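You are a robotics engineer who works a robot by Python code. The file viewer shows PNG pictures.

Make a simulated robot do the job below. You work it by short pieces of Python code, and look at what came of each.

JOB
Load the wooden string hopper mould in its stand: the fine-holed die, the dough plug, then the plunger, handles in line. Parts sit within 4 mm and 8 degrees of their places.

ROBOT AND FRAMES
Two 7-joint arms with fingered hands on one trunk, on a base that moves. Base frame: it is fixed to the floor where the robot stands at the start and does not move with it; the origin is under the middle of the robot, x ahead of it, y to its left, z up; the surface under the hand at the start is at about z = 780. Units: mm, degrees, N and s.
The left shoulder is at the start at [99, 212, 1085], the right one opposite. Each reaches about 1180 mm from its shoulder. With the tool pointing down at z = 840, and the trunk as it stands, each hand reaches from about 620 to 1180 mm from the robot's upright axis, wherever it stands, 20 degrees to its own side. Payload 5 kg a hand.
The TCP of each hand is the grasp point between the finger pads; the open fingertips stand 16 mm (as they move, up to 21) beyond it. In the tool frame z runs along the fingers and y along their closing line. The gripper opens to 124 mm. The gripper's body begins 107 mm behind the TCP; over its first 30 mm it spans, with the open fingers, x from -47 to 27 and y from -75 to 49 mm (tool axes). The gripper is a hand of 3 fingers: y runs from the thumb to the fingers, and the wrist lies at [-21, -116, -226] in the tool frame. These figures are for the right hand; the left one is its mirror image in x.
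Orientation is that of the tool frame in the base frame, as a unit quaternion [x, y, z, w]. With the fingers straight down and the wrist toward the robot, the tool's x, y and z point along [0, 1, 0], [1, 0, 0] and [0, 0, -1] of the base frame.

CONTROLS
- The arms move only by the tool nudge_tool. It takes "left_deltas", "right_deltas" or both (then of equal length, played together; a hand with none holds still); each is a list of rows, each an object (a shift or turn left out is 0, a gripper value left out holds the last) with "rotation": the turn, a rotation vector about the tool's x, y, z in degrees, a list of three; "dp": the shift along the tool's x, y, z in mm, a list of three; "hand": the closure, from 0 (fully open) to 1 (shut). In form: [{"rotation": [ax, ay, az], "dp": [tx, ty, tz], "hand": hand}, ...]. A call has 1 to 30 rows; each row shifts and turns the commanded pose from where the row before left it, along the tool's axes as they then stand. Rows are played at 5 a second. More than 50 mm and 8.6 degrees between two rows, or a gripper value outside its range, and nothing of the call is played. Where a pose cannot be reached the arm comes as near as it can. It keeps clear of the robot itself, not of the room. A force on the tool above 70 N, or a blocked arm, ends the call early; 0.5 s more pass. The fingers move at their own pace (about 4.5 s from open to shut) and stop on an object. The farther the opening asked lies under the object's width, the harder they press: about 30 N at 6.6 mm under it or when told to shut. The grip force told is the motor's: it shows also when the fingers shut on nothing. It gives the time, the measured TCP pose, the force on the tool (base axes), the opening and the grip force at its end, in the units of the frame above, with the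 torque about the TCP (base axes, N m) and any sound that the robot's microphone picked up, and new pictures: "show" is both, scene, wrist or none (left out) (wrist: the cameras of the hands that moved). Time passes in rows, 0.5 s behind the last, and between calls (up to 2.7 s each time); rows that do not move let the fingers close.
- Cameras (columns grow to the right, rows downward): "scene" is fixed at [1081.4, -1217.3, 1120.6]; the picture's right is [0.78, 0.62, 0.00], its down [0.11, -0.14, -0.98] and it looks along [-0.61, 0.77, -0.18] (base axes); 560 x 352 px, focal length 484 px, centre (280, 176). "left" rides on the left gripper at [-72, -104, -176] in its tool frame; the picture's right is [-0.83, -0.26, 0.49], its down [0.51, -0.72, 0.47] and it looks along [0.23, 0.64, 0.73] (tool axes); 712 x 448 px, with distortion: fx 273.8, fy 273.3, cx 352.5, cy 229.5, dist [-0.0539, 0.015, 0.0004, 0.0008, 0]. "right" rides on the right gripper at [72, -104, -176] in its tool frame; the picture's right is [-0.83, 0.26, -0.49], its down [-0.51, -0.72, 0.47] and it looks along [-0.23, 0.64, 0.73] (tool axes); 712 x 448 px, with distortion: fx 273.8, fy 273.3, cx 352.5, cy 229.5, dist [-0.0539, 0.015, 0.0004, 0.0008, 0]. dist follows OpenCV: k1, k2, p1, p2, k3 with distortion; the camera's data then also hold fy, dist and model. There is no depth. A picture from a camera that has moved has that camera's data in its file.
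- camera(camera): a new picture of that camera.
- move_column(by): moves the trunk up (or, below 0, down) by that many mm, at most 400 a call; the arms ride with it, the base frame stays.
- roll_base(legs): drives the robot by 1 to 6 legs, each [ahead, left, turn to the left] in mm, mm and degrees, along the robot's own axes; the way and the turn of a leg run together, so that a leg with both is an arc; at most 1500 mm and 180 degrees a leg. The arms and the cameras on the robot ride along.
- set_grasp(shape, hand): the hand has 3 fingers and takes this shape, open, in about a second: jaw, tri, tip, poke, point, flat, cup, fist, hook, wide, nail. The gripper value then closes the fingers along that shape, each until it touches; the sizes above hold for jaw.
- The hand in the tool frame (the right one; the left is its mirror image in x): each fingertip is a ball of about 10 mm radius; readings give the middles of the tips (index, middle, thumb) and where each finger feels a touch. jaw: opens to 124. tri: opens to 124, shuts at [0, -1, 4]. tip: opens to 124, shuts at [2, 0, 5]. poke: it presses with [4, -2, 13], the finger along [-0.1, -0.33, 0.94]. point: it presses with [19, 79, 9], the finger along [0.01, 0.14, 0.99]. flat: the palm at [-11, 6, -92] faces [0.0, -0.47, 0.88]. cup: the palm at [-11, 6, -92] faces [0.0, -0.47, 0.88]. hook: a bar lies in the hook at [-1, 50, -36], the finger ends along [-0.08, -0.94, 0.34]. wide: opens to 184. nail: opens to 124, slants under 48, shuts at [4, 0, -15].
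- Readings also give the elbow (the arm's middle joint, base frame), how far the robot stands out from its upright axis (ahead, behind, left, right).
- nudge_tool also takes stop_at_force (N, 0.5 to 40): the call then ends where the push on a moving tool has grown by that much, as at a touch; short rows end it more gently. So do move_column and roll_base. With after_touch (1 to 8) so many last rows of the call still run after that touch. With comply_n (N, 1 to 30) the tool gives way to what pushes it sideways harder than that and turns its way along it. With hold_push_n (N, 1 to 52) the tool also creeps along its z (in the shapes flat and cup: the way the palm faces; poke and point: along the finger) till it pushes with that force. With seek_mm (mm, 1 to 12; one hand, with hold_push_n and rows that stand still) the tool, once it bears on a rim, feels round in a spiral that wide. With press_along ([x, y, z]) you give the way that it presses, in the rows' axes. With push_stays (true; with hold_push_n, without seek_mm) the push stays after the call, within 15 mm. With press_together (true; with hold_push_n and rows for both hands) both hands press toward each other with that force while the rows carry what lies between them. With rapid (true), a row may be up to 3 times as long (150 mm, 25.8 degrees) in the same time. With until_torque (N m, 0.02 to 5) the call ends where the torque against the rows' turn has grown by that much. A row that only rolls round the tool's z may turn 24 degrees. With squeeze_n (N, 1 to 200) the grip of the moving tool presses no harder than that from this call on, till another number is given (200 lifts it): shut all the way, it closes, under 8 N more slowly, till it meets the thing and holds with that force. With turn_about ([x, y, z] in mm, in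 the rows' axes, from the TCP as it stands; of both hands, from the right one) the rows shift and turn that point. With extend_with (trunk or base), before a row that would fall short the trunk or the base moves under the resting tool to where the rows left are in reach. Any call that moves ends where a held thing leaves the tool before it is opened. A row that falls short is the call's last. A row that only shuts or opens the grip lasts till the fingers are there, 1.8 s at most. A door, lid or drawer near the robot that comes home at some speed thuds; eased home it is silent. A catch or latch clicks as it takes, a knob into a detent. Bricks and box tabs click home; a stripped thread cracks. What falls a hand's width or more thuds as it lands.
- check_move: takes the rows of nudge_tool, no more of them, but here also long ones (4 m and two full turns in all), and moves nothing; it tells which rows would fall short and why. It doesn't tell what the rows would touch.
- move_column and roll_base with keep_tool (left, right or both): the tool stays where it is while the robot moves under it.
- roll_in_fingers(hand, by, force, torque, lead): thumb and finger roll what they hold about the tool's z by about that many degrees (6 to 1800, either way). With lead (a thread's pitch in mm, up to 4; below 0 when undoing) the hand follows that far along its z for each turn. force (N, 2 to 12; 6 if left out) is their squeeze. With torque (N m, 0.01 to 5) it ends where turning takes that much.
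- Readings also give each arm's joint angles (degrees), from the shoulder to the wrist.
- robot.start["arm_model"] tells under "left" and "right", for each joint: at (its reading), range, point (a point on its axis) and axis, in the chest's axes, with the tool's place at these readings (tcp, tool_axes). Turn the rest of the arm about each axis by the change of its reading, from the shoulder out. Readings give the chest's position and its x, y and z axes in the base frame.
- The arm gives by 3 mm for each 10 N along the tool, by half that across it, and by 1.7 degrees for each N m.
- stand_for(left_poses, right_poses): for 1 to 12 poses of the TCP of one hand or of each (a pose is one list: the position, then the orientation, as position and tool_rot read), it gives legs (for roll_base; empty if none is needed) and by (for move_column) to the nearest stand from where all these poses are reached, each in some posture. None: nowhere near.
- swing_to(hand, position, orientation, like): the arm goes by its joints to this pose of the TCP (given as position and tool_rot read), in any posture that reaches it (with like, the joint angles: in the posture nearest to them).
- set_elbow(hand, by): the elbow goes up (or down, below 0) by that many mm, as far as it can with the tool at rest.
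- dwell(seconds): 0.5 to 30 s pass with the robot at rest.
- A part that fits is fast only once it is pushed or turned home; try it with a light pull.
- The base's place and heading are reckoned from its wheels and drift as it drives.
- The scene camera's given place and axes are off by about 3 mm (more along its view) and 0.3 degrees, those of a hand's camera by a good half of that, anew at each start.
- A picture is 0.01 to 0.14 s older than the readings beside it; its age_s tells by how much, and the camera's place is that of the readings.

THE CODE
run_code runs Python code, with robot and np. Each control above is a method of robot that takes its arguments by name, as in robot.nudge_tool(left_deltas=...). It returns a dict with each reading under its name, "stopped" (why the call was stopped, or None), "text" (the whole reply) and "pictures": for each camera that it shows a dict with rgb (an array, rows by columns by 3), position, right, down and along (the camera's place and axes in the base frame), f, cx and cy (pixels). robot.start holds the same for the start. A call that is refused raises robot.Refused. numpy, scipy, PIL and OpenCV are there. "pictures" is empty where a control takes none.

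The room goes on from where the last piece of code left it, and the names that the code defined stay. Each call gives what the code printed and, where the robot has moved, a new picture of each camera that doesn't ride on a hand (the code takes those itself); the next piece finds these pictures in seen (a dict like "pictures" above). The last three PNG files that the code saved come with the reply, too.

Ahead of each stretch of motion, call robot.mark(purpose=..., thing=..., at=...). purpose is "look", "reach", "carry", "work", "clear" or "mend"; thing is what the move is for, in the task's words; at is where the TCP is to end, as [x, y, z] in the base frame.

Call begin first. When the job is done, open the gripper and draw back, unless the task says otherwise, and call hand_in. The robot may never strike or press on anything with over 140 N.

Request:
begin()

```text
The code runs in /workdir/runs/start0.
t: 0.0
left_position: [682.2, -27.5, 1071.2]
left_tool_rot: [0.707, 0.708, 0.0, 0.0]
left_contact_force: [0.3, -0.6, 0.0]
left_ft_torque: [0.0, 0.0, 0.0]
left_grip_width: 123.7
left_grip_force: 0.1
left_shape: jaw
left_fingertips: [[-9.2, 71.3, 3.9], [15.9, 72.8, 5.3], [0.2, -71.8, 2.1]]
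left_joint angles: [122.1, 23.4, -57.1, 114.8, 58.8, -115.2, 73.1]
left_elbow: [552.0, 372.5, 1076.6]
right_position: [513.9, -599.9, 1047.7]
right_tool_rot: [0.707, 0.707, 0.0, 0.0]
right_contact_force: [0.2, 0.2, -0.1]
right_ft_torque: [0.03, 0.01, -0.01]
right_grip_width: 123.7
right_grip_force: 0.1
right_shape: jaw
right_fingertips: [[9.0, 71.0, 4.4], [-16.4, 72.1, 5.0], [0.3, -71.6, 2.5]]
right_joint angles: [52.3, 146.7, -40.4, 117.3, -20.9, 26.4, 149.1]
right_elbow: [18.6, -495.0, 1463.0]
trunk travel left (down, up): [-274.0, 290.0]
robot x, y, heading: [0.7, -1.1, -0.1]
stands out: [777.0, 297.0, 461.0, 701.0]
chest position: [83.7, 0.3, 1096.8]
chest axes: [[0.8067, 0.0, -0.591], [0.0, 1.0, 0.0], [0.591, 0.0, 0.8067]]
at 0 s; pictures: scene
```

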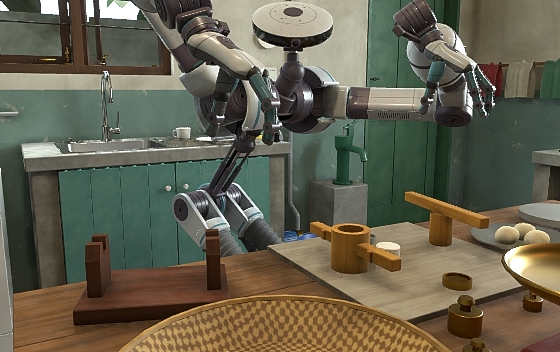

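```python
from PIL import Image
import json
print(robot.start.keys())
print(robot.start['arm_model'])
def save(p,name,s=2,box=None):
    im=Image.fromarray(np.array(p['rgb']).astype(np.uint8))
    if box: im=im.crop(box)
    im=im.resize((int(im.width*s),int(im.height*s)),Image.LANCZOS); im.save(name)
P={}
for c in ['scene','left','right']:
    r=robot.camera(camera=c)
    p=r['pictures'][c]; P[c]=p
    print({k:v for k,v in p.items() if k!='rgb'})
    save(p,c+'0.png',3 if c=='scene' else 2)
```

```text
dict_keys(['stopped', 'text', 't', 'left_position', 'left_tool_rot', 'left_contact_force', 'left_ft_torque', 'left_grip_width', 'left_grip_force', 'left_shape', 'left_fingertips', 'left_joint angles', 'left_elbow', 'right_position', 'right_tool_rot', 'right_contact_force', 'right_ft_torque', 'right_grip_width', 'right_grip_force', 'right_shape', 'right_fingertips', 'right_joint angles', 'right_elbow', 'trunk travel left (down, up)', 'robot x, y, heading', 'stands out', 'chest position', 'chest axes', 'pictures', 'arm_model'])
{'left': {'at': [122.08, 23.42, -57.1, 114.8, 58.82, -115.17, 73.13], 'range': [[-66.0, 170.0], [-23.0, 147.0], [-147.0, 147.0], [2.0, 144.0], [-164.0, 164.0], [-115.0, 115.0], [-172.0, 172.0]], 'point': [[20.0, 127.9, 0.0], [20.0, 211.7, 0.0], [131.6, 268.8, 69.9], [391.7, 374.2, 256.1], [370.2, 253.2, 334.4], [270.7, -6.9, 446.8], [323.3, -6.9, 430.9]], 'axis': [[0.0, -1.0, 0.0], [-0.5312, 0.0, 0.8473], [-0.7775, -0.3975, -0.4874], [0.6289, -0.4984, -0.5967], [0.3313, 0.8661, -0.3742], [-0.2762, -0.2902, -0.9162], [-0.9574, 0.0, 0.2886]], 'slides': [False, False, False, False, False, False, False], 'tcp': [497.3, -28.3, 333.3], 'tool_axes': [[0.0, 1.0, 0.0001], [0.8067, 0.0, 0.591], [0.591, 0.0001, -0.8067]]}, 'right': {'at': [52.27, 146.68, -40.36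, 117.31, -20.94, 26.44, 149.08], 'range': [[-66.0, 170.0], [-23.0, 147.0], [-147.0, 147.0], [2.0, 144.0], [-164.0, 164.0], [-115.0, 115.0], [-172.0, 172.0]], 'point': [[20.0, -128.0, 0.0], [20.0, -211.7, 0.0], [-74.9, -290.6, 73.4], [-269.3, -494.0, 258.4], [-141.4, -552.8, 296.3], [149.1, -621.5, 328.5], [201.8, -621.5, 312.7]], 'axis': [[0.0, -1.0, 0.0], [-0.6119, 0.0, -0.791], [-0.6609, -0.5494, 0.5113], [0.0652, 0.6367, 0.7684], [0.9675, -0.2288, 0.1075], [0.1482, 0.8579, 0.4921], [0.9575, 0.0, -0.2884]], 'slides': [False, False, False, False, False, False, False], 'tcp': [375.8, -600.1, 215.1], 'tool_axes': [[0.0, 1.0, 0.0001], [0.8066, 0.0, 0.5911], [0.5911, 0.0001, -0.8066]]}}
{'position': array([ 1081.4, -1217.3,  1120.6]), 'right': array([0.7833, 0.6216, 0.    ]), 'down': array([ 0.1101, -0.1387, -0.9842]), 'along': array([-0.6118,  0.771 , -0.1771]), 'f': 483.6, 'cx': 280.0, 'cy': 176.0, 'age_s': 0.041}
{'position': array([ 575.6, -101. , 1247. ]), 'right': array([-0.26  , -0.8308, -0.492 ]), 'down': array([-0.7217,  0.5057, -0.4726]), 'along': array([ 0.6415,  0.2323, -0.7312]), 'f': 273.8, 'cx': 352.5, 'cy': 229.5, 'fy': 273.3, 'dist': array([-0.0539,  0.015 ,  0.0004,  0.0008,  0.    ]), 'model': 'radial', 'age_s': 0.052}
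{'position': array([ 408.6, -528.1, 1224. ]), 'right': array([ 0.261 , -0.8306,  0.4918]), 'down': array([-0.7214, -0.5064, -0.4725]), 'along': array([ 0.6416, -0.2314, -0.7313]), 'f': 273.8, 'cx': 352.5, 'cy': 229.5, 'fy': 273.3, 'dist': array([-0.0539,  0.015 ,  0.0004,  0.0008,  0.    ]), 'model': 'radial', 'age_s': 0.047}
at 0 s; pictures: scene0.png, left0.png, right0.png
```

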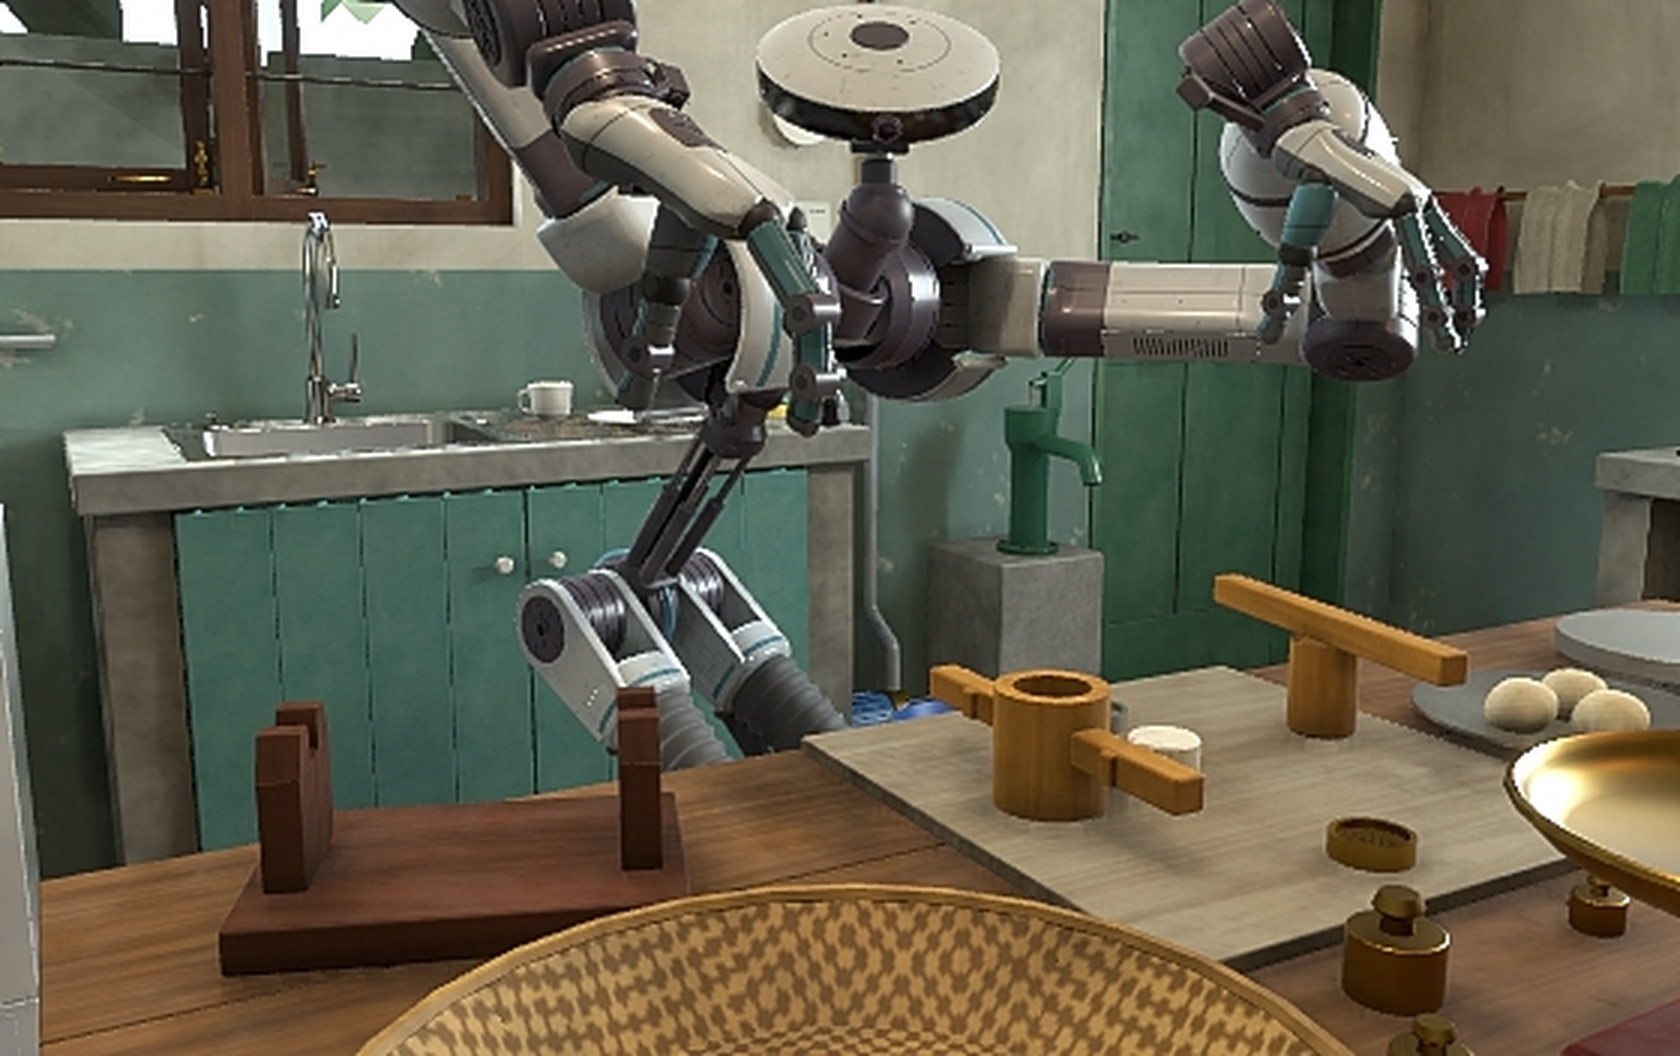

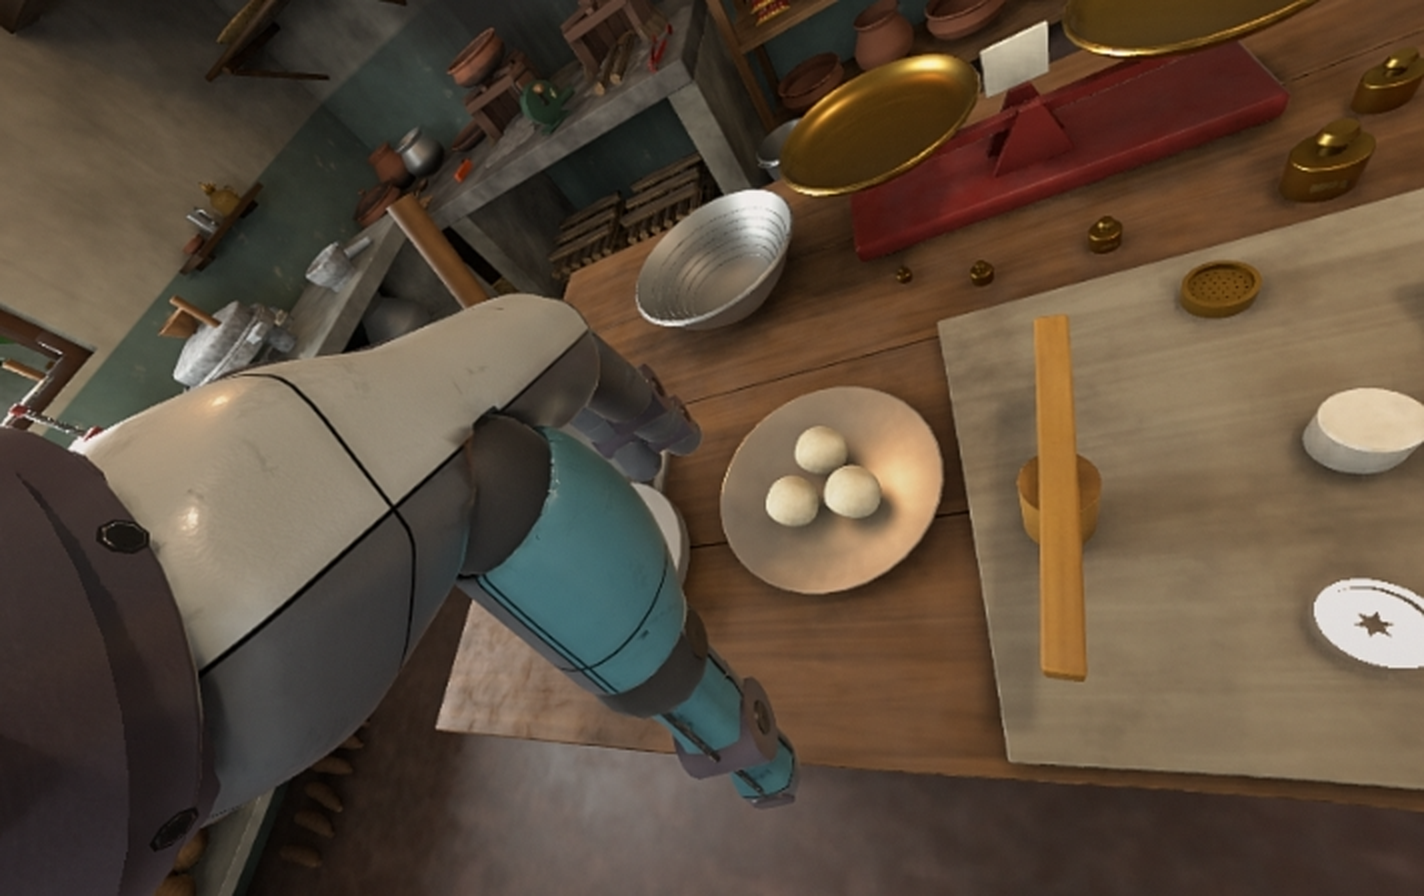

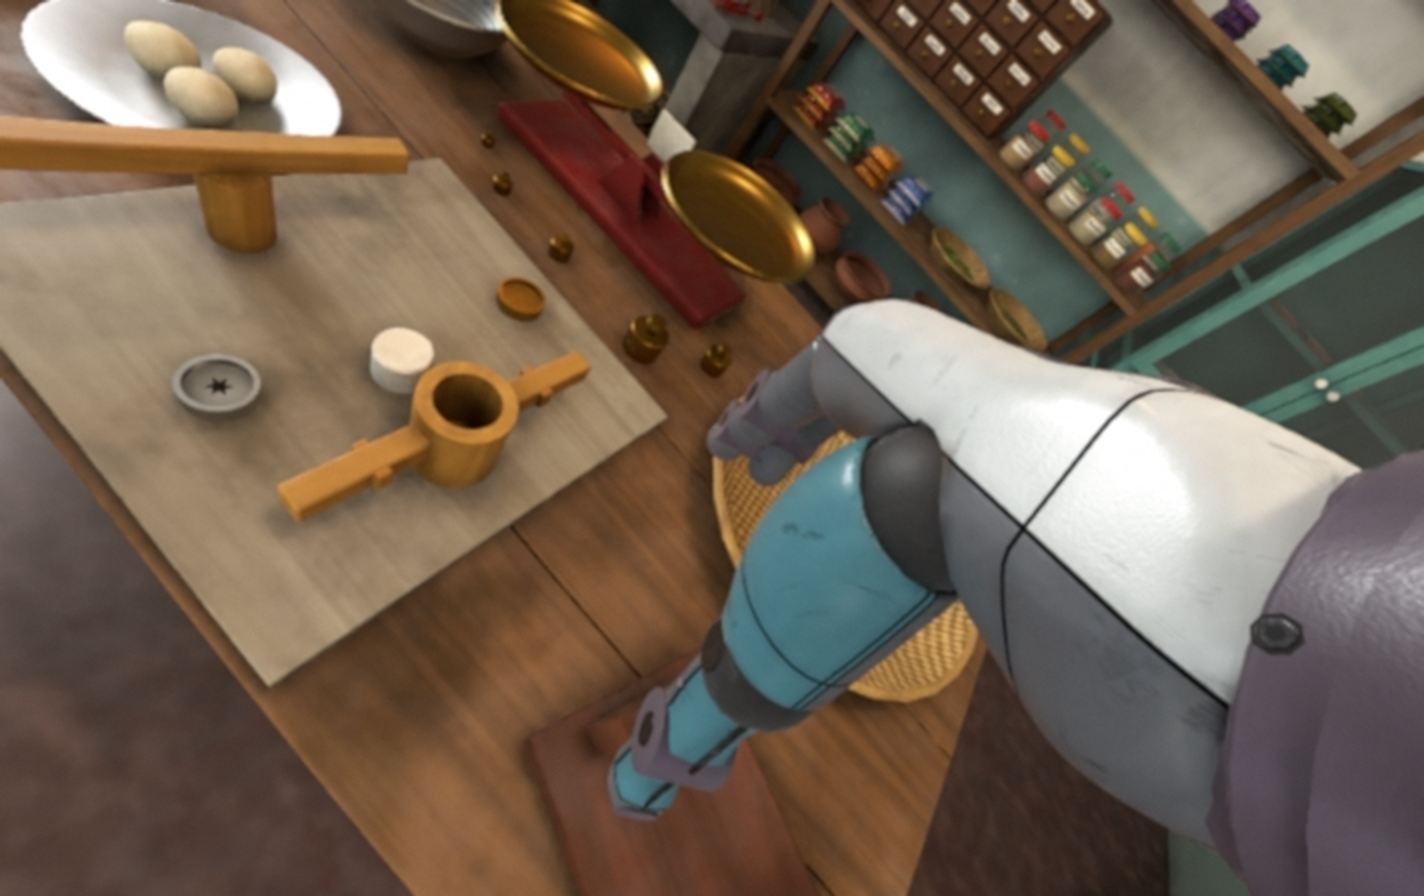

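```python
import cv2
from scipy.spatial.transform import Rotation as Rot
def grab(c,n=6):
    ims=[];
    for i in range(n):
        p=robot.camera(camera=c)['pictures'][c]; ims.append(np.array(p['rgb']).astype(float))
    p=dict(p); p['rgb']=np.mean(ims,0); return p
def ray(p,u,v):
    if 'dist' in p and p['dist'] is not None:
        K=np.array([[p['f'],0,p['cx']],[0,p['fy'],p['cy']],[0,0,1]])
        x,y=cv2.undistortPointsIter(np.array([[[u,v]]],float),K,np.array(p['dist']),None,None,(3,50,1e-9))[0,0]
    else: x,y=(u-p['cx'])/p['f'],(v-p['cy'])/p['f']
    d=np.array(p['along'])+x*np.array(p['right'])+y*np.array(p['down'])
    return np.array(p['position'],float),d/np.linalg.norm(d)
def onz(p,u,v,z):
    o,d=ray(p,u,v); return o+d*(z-o[2])/d[2]
def proj(p,X):
    X=np.atleast_2d(np.array(X,float))-np.array(p['position'])
    z=X@np.array(p['along']); x=X@np.array(p['right'])/z; y=X@np.array(p['down'])/z
    if 'dist' in p and p['dist'] is not None:
        k1,k2,p1,p2,k3=p['dist']; r2=x*x+y*y; k=1+k1*r2+k2*r2**2+k3*r2**3
        x,y=x*k+2*p1*x*y+p2*(r2+2*x*x), y*k+p1*(r2+2*y*y)+2*p2*x*y
        return np.c_[p['f']*x+p['cx'],p['fy']*y+p['cy']]
    return np.c_[p['f']*x+p['cx'],p['f']*y+p['cy']]
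def tri(obs):
    A=np.zeros((3,3));b=np.zeros(3);R=[]
    for p,u,v in obs:
        o,d=ray(p,u,v); M=np.eye(3)-np.outer(d,d); A+=M;b+=M@o;R.append((o,M))
    X=np.linalg.solve(A,b)
    return X.round(1),[round(float(np.linalg.norm(M@(X-o))),1) for o,M in R]
from PIL import ImageDraw
def zoom(p,box,name,s=8,curves=(),gain=1.0,grid=10):
    a=np.clip(np.array(p['rgb'],float)*gain,0,255).astype(np.uint8)
    im=Image.fromarray(a).crop(box); im=im.resize((im.width*s,im.height*s),Image.BICUBIC)
    d=ImageDraw.Draw(im)
    # pixel centres at integer coordinates
    X=lambda u:(u-box[0]+0.5)*s; Y=lambda v:(v-box[1]+0.5)*s
    for u in range((box[0]//grid+1)*grid,box[2],grid):
        d.line([X(u),0,X(u),8],fill='yellow'); d.text((X(u)+2,8),str(u),fill='yellow')
    for v in range((box[1]//grid+1)*grid,box[3],grid):
        d.line([0,Y(v),8,Y(v)],fill='yellow'); d.text((10,Y(v)-5),str(v),fill='yellow')
    for c in curves:
        q=proj(p,c)
        if len(q)==1: d.ellipse([X(q[0,0])-2,Y(q[0,1])-2,X(q[0,0])+2,Y(q[0,1])+2],fill='red')
        else: d.line([(X(u),Y(v)) for u,v in q],fill='cyan',width=1)
    im.save(name)
P={c:grab(c) for c in ['scene','left','right']}
zoom(P['scene'],(60,215,240,335),'a.png',8,gain=1.6)
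zoom(P['scene'],(300,185,500,305),'b.png',8,gain=1.2)
zoom(P['right'],(75,125,305,275),'c.png',7,gain=1.1)
```

```text
at 0 s; pictures: a.png, b.png, c.png
```

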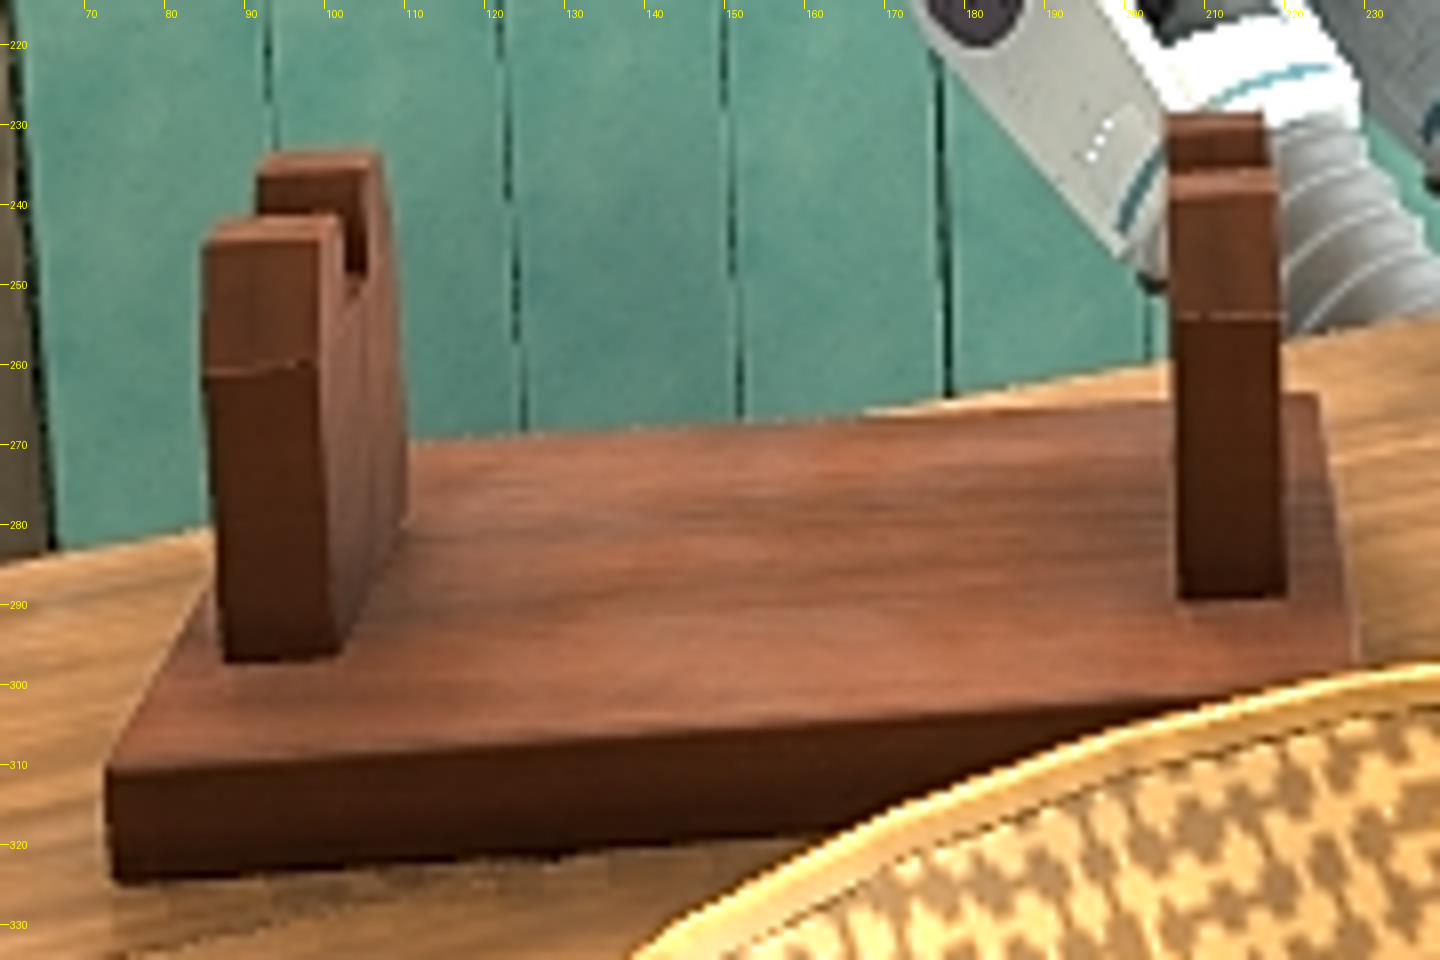

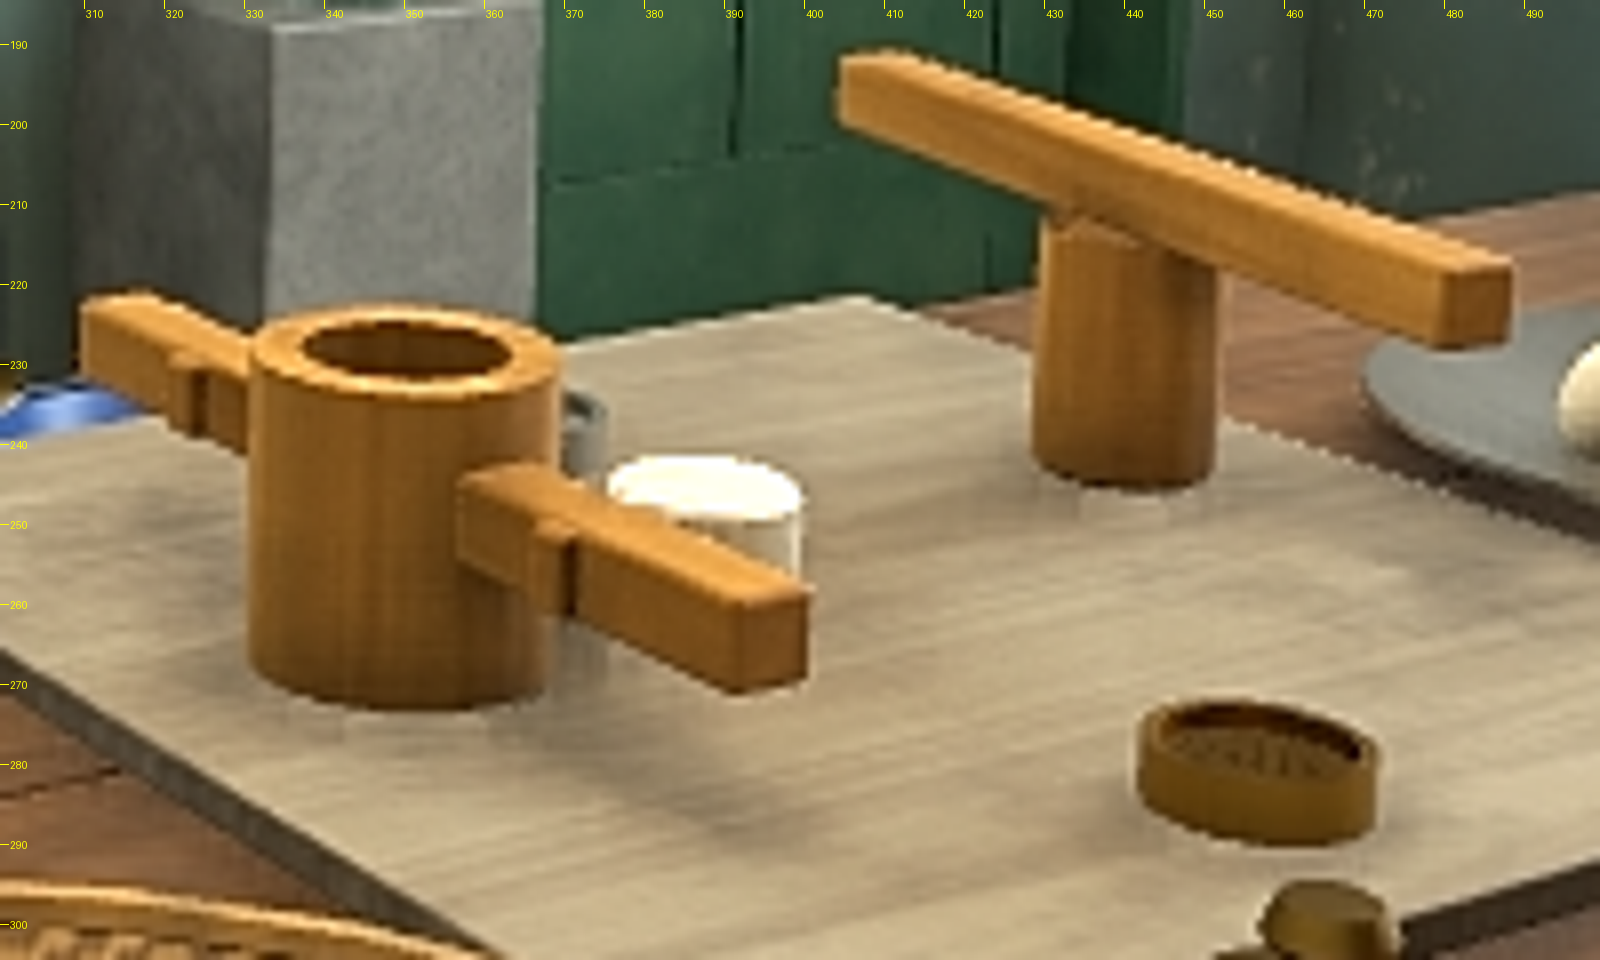

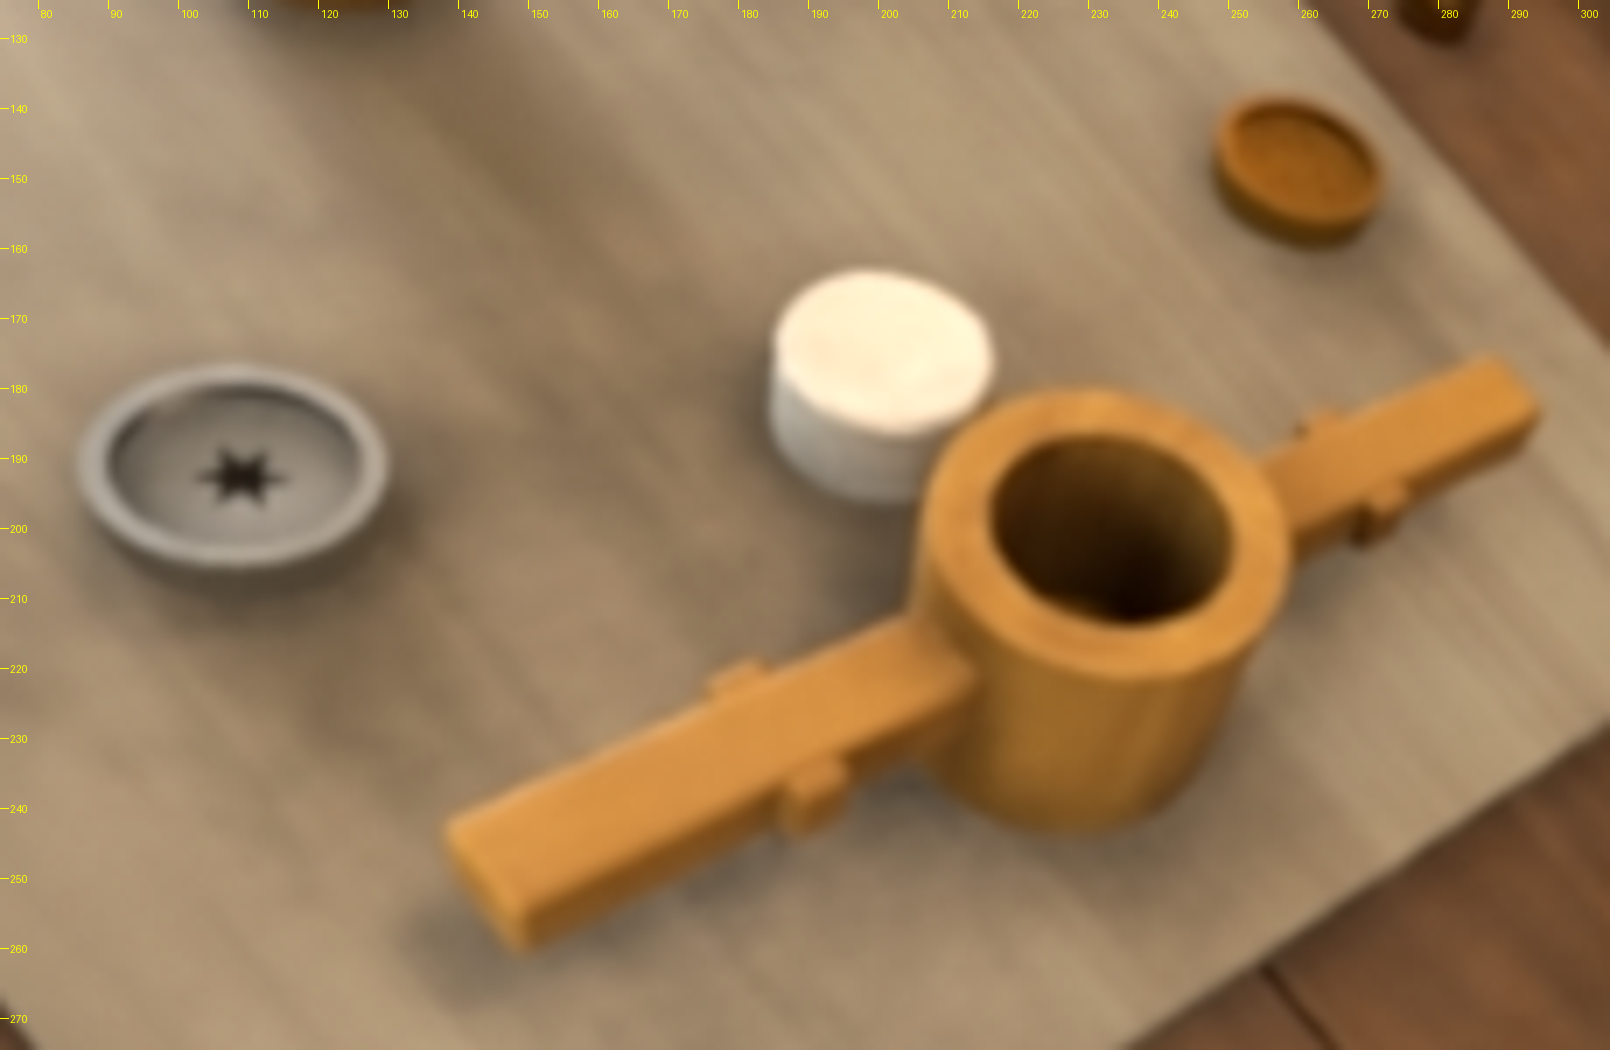

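```python
S,L,R=P['scene'],P['left'],P['right']
zoom(L,(490,110,712,350),'a.png',6,gain=1.4)
zoom(R,(0,40,240,140),'b.png',6,gain=1.1)
zoom(R,(240,300,440,448),'c.png',7,gain=1.4)
print('mould top',tri([(S,350.3,228.2),(R,233,200.3)]))
print('plug top',tri([(S,387.5,245.3),(R,200.7,174.7),(L,685,208.5)]))
print('die top',tri([(S,456.8,277),(R,260,147.5),(L,611,141.5)]))
print('board corners',tri([(S,406.5,221.3),(L,504,380)]), tri([(R,219.5,79),(L,468.5,161)]), tri([(R,135,341),(S,267.5,245.5)]))
```

```text
mould top (array([ 646. , -454.4,  867.3]), [2.8, 2.8])
plug top (array([ 689.8, -379.8,  823.1]), [5.3, 1.7, 4.6])
die top (array([ 834.5, -415.2,  806.2]), [3.6, 1.1, 3.1])
board corners (array([600.8, -86.9, 791.1]), [5.8, 5.8]) (array([ 970.9, -240.7,  790.7]), [0.4, 0.4]) (array([ 445.2, -453. ,  791.1]), [3.6, 3.6])
at 0 s; pictures: a.png, b.png, c.png
```

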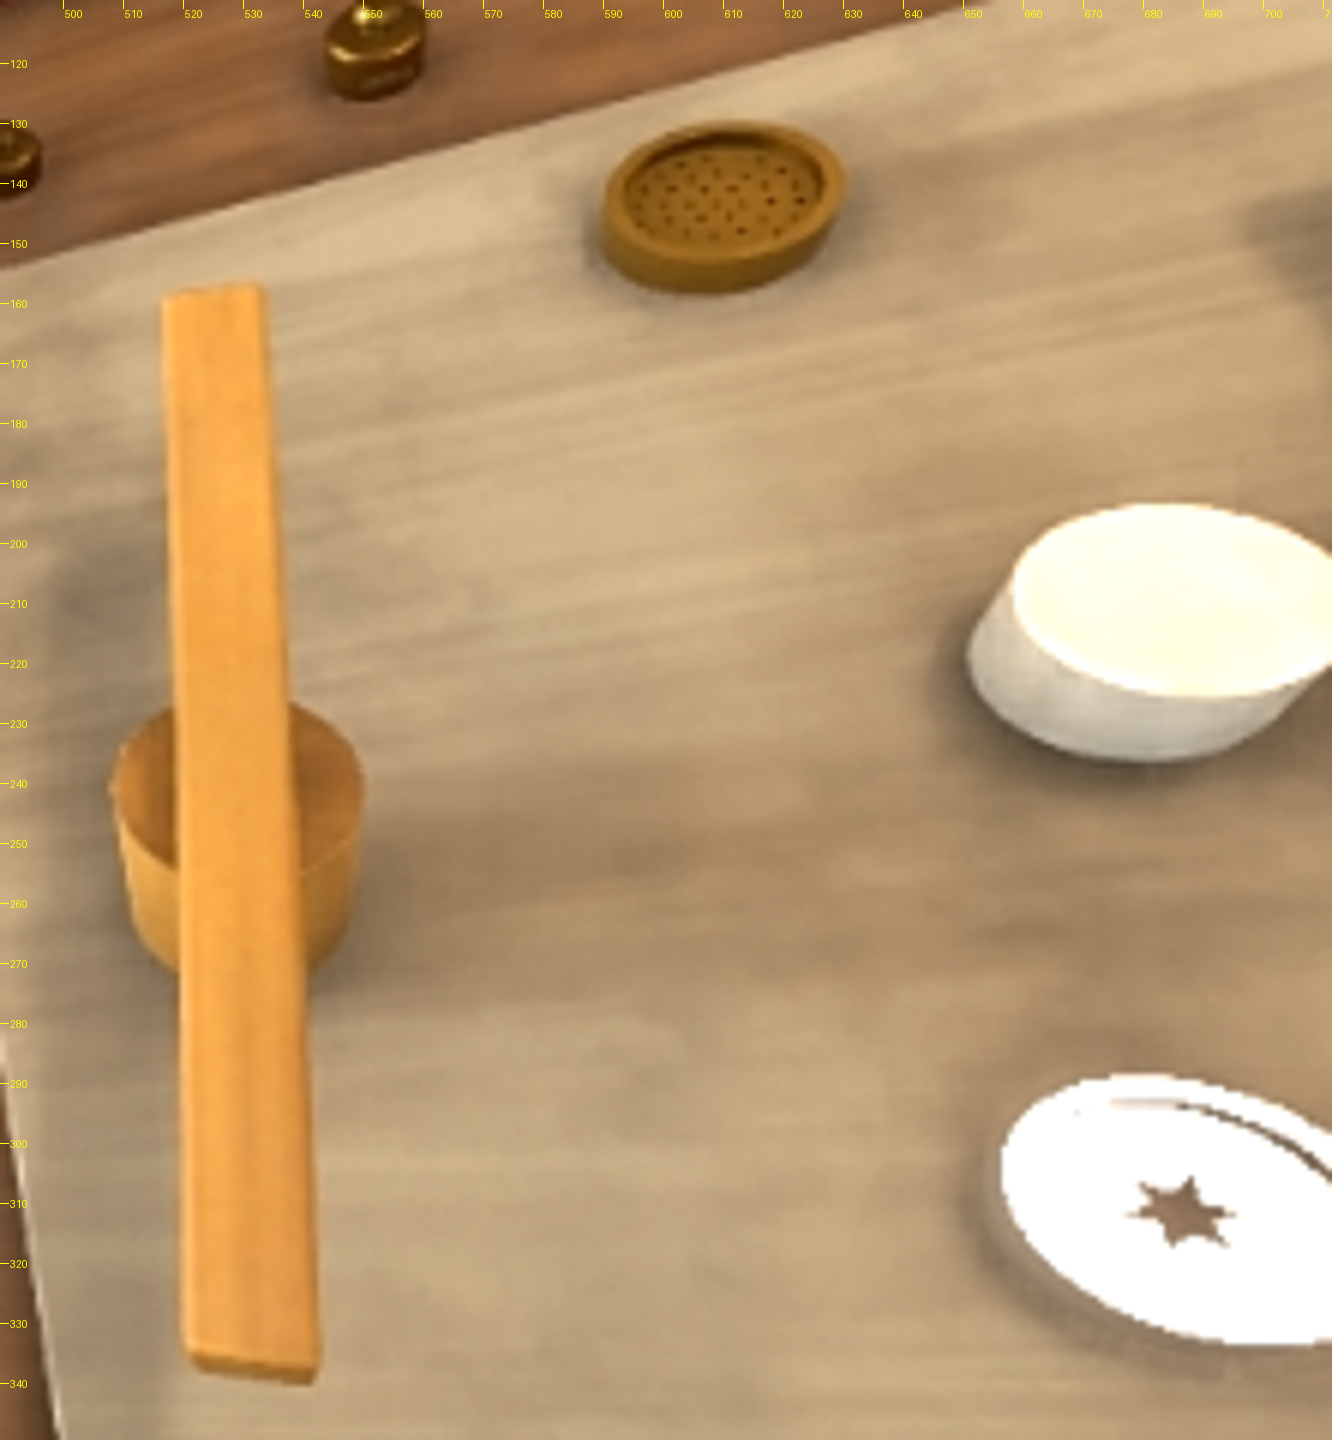

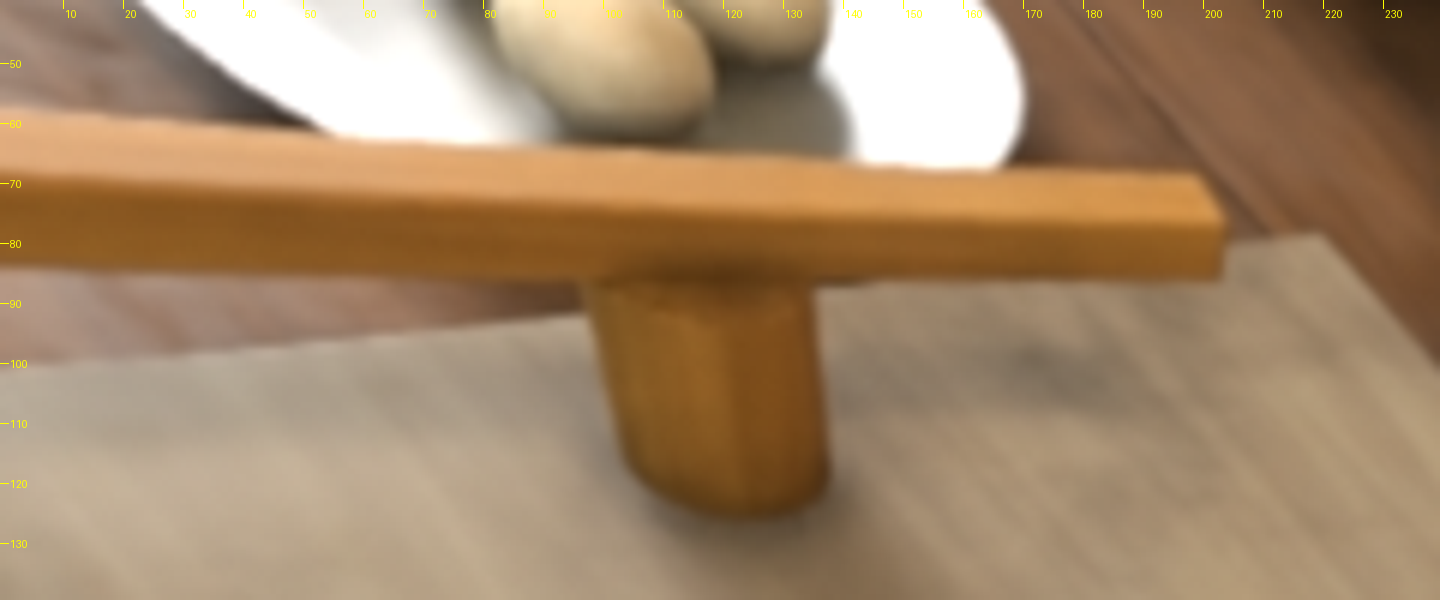

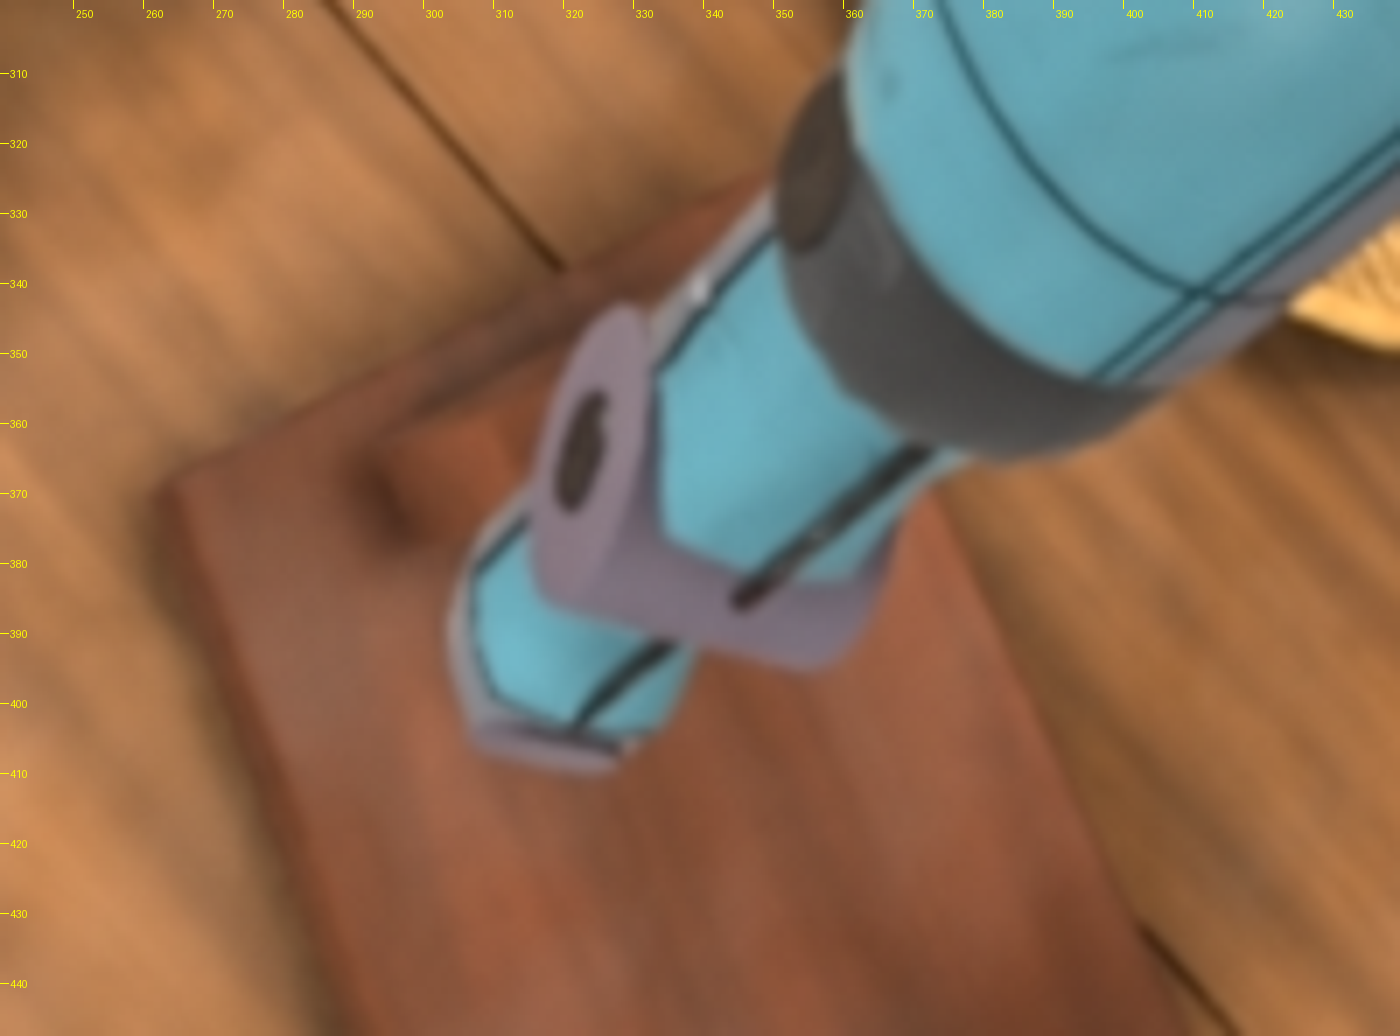

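```python
np.set_printoptions(precision=1,suppress=True,linewidth=160)
def zp(box,s,x,y): return (box[0]+x/s-0.5, box[1]+y/s-0.5)
A=lambda x,y: zp((60,215),8,x,y)
print('stand corner',tri([(S,*A(1318,394)),(R,*zp((240,300),7,172,487))]))
for n,(x,y),z in [('base near-left bottom',(112,885),780),('base NL top',(105,768),798),('base FR top',(1318,394),798),('postL near left foot',(222,662),798),('postL near right foot',(341,657),798),('postL far right foot',(408,520),798),('postR near left foot',(1178,602),798),('postR near right foot',(1286,598),798)]:
    print(n,onz(S,*A(x,y),z))
B=lambda x,y: zp((300,185),8,x,y)
C=lambda x,y: zp((75,125),7,x,y)
print('handle far end, right top',tri([(S,*B(737,603)),(R,*C(1543,410))]))
print('handle far end, left top',tri([(S,*B(810,590)),(R,*C(1490,354))]))
print('handle near end, right top',tri([(S,*B(82,303)),(R,*C(522,912))]))
print('handle near end, left top',tri([(S,*B(155,292)),(R,*C(443,825))]))
print('handle near end, right bot',tri([(S,*B(84,377)),(R,*C(522,953))]))
D=lambda x,y: zp((490,110),6,x,y)
E=lambda x,y: zp((0,40),6,x,y)
print('pl far right top',tri([(S,*B(1442,272)),(R,*E(1226,220)),(L,*D(262,282))]))
print('pl far left top',tri([(S,*B(1512,260)),(R,*E(1198,174)),(L,*D(161,296))]))
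print('pl near right top',tri([(S,*B(840,57)),(L,*D(322,1367))]))
print('pl near left top',tri([(S,*B(905,48)),(L,*D(185,1350))]))
```

```text
stand corner (array([ 473.3, -612.1,  802.3]), [3.0, 3.0])
base near-left bottom [ 434.8 -889.3  780. ]
base NL top [ 425.2 -883.9  798. ]
base FR top [ 462.7 -605.8  798. ]
postL near left foot [ 399.2 -845.5  798. ]
postL near right foot [ 415.4 -829.7  798. ]
postL far right foot [ 363.6 -781.8  798. ]
postR near left foot [ 525.1 -708.7  798. ]
postR near right foot [ 541.  -693.6  798. ]
handle far end, right top (array([ 758.6, -514.4,  848.3]), [2.8, 2.8])
handle far end, left top (array([ 766. , -495.5,  847.6]), [3.1, 3.1])
handle near end, right top (array([ 527.5, -414.8,  848.9]), [3.4, 3.4])
handle near end, left top (array([ 535.5, -394.3,  848.5]), [2.5, 2.5])
handle near end, right bot (array([ 527.5, -413.4,  828.6]), [3.4, 3.4])
pl far right top (array([ 830.4, -284.3,  882.3]), [5.9, 2.2, 3.9])
pl far left top (array([ 841.6, -266.9,  882.6]), [5.7, 1.8, 4.5])
pl near right top (array([ 617.7, -148.3,  880.4]), [5.0, 5.0])
pl near left top (array([ 629.4, -129.6,  881.8]), [4.5, 4.5])
at 0 s; pictures: none, as the robot has not moved
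```

```python
from scipy.optimize import least_squares
from scipy.ndimage import map_coordinates, gaussian_filter
def corr(p,d):
    # d: shift(3) and rotvec deg(3) in the camera axes; pixel centres at integer coords
    M=np.c_[p['right'],p['down'],p['along']]; U,_,Vt=np.linalg.svd(M); M=U@Vt
    M2=M@Rot.from_rotvec(np.radians(d[3:6])).as_matrix()
    q=dict(p); q['position']=np.array(p['position'])+M@np.array(d[:3]); q['right'],q['down'],q['along']=M2.T
    q['cx']=p['cx']-0.5; q['cy']=p['cy']-0.5
    return q
def circ(c,r,a0=0,a1=360,n=60):
    a=np.radians(np.linspace(a0,a1,n)); return np.array(c)+r*np.c_[np.cos(a),np.sin(a),0*a]
# point bundle adjustment for a first correction
pts=[ [('S',350.3,228.2),('R',233,200.3)],
 [('S',387.5,245.3),('R',200.7,174.7),('L',685,208.5)],
 [('S',456.8,277),('R',260,147.3),('L',610,140.6)],
 [('S',406.5,221.3),('L',504,380)],[('R',219.8,78.2),('L',468.3,160.7)],[('R',135,341),('S',267.5,245.5)],
 [('S',*A(1318,394)),('R',*zp((240,300),7,172,487))],
 [('S',*B(737,603)),('R',*C(1543,410))],[('S',*B(810,590)),('R',*C(1490,354))],[('S',*B(82,303)),('R',*C(522,912))],[('S',*B(155,292)),('R',*C(443,825))],
 [('S',*B(1442,272)),('R',*E(1226,220)),('L',*D(262,282))],[('S',*B(1512,260)),('R',*E(1198,174)),('L',*D(161,296))],
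 [('S',*B(840,57)),('L',*D(322,1367))],[('S',*B(905,48)),('L',*D(185,1350))],
 [('R',*C(242,478)),('L',*D(1182,1213))]]
SIG={'S':np.array([3,3,5,.3,.3,.3]),'R':np.array([1.7,1.7,2.5,.17,.17,.17]),'L':np.array([1.7,1.7,2.5,.17,.17,.17])}
raw={'S':S,'R':R,'L':L}
X0=np.concatenate([tri([(raw[c],u,v) for c,u,v in o])[0] for o in pts])
def f(x):
    cams={c:corr(raw[c],x[6*i:6*i+6]) for i,c in enumerate('SRL')}
    r=[x[6*i:6*i+6]/SIG[c] for i,c in enumerate('SRL')]
    for j,o in enumerate(pts):
        for c,u,v in o: r.append((proj(cams[c],x[18+3*j:21+3*j])[0]-[u,v])/0.5)
    return np.concatenate(r)
sol=least_squares(f,np.r_[np.zeros(18),X0])
np.set_printoptions(precision=2)
print(sol.x[:18].reshape(3,6)); print(sol.x[18:].reshape(-1,3)); print(np.sqrt(np.mean(sol.fun**2)))
CAL={c:sol.x[6*i:6*i+6].copy() for i,c in enumerate('SRL')}
Sc,Rc,Lc=[corr(raw[c],CAL[c]) for c in 'SRL']
for n,(x,y),z in [('base near-left bottom',(112,885),780),('base NL top',(105,768),800),('base FR top',(1318,394),800),('postL near left foot',(222,662),800),('postL near right foot',(341,657),800),('postL far right foot',(408,520),800),('postR near left foot',(1178,602),800),('postR near right foot',(1286,598),800)]:
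    print(n,onz(Sc,*A(x,y),z))
F=lambda x,y: zp((240,300),7,x,y)
for xy in [(172,487),(765,175),(372,1030),(935,490),(1190,1030)]: print(onz(Rc,*F(*xy),800))
```

```text
[[ 0.07 -0.71 -2.87  0.02  0.28 -0.15]
 [-0.18 -0.72  0.76 -0.02 -0.01 -0.13]
 [ 0.55  0.66 -0.91 -0.01 -0.02  0.12]]
[[ 649.52 -453.1   866.  ]
 [ 691.49 -378.85  822.15]
 [ 837.18 -415.19  805.38]
 [ 603.74  -84.47  791.27]
 [ 969.7  -241.49  790.7 ]
 [ 448.05 -451.44  789.97]
 [ 475.84 -611.09  801.9 ]
 [ 762.41 -513.78  847.23]
 [ 769.88 -494.71  846.46]
 [ 530.57 -412.9   847.53]
 [ 538.38 -392.55  846.84]
 [ 832.75 -283.79  881.02]
 [ 844.36 -266.29  880.96]
 [ 620.18 -146.16  880.77]
 [ 631.57 -127.77  881.95]
 [ 597.91 -299.35  799.58]]
0.44991931377830147
base near-left bottom [ 440.17 -887.77  780.  ]
base NL top [ 434.61 -884.52  800.  ]
base FR top [ 472.24 -607.48  800.  ]
postL near left foot [ 409.04 -846.29  800.  ]
postL near right foot [ 425.07 -830.53  800.  ]
postL far right foot [ 374.07 -782.85  800.  ]
postR near left foot [ 533.69 -710.01  800.  ]
postR near right foot [ 549.38 -694.93  800.  ]
[ 476.13 -611.47  800.  ]
[ 590.06 -715.51  800.  ]
[ 406.17 -687.28  800.  ]
[ 538.75 -780.81  800.  ]
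[ 454.1  -874.29  800.  ]
at 0 s; pictures: none, as the robot has not moved
```

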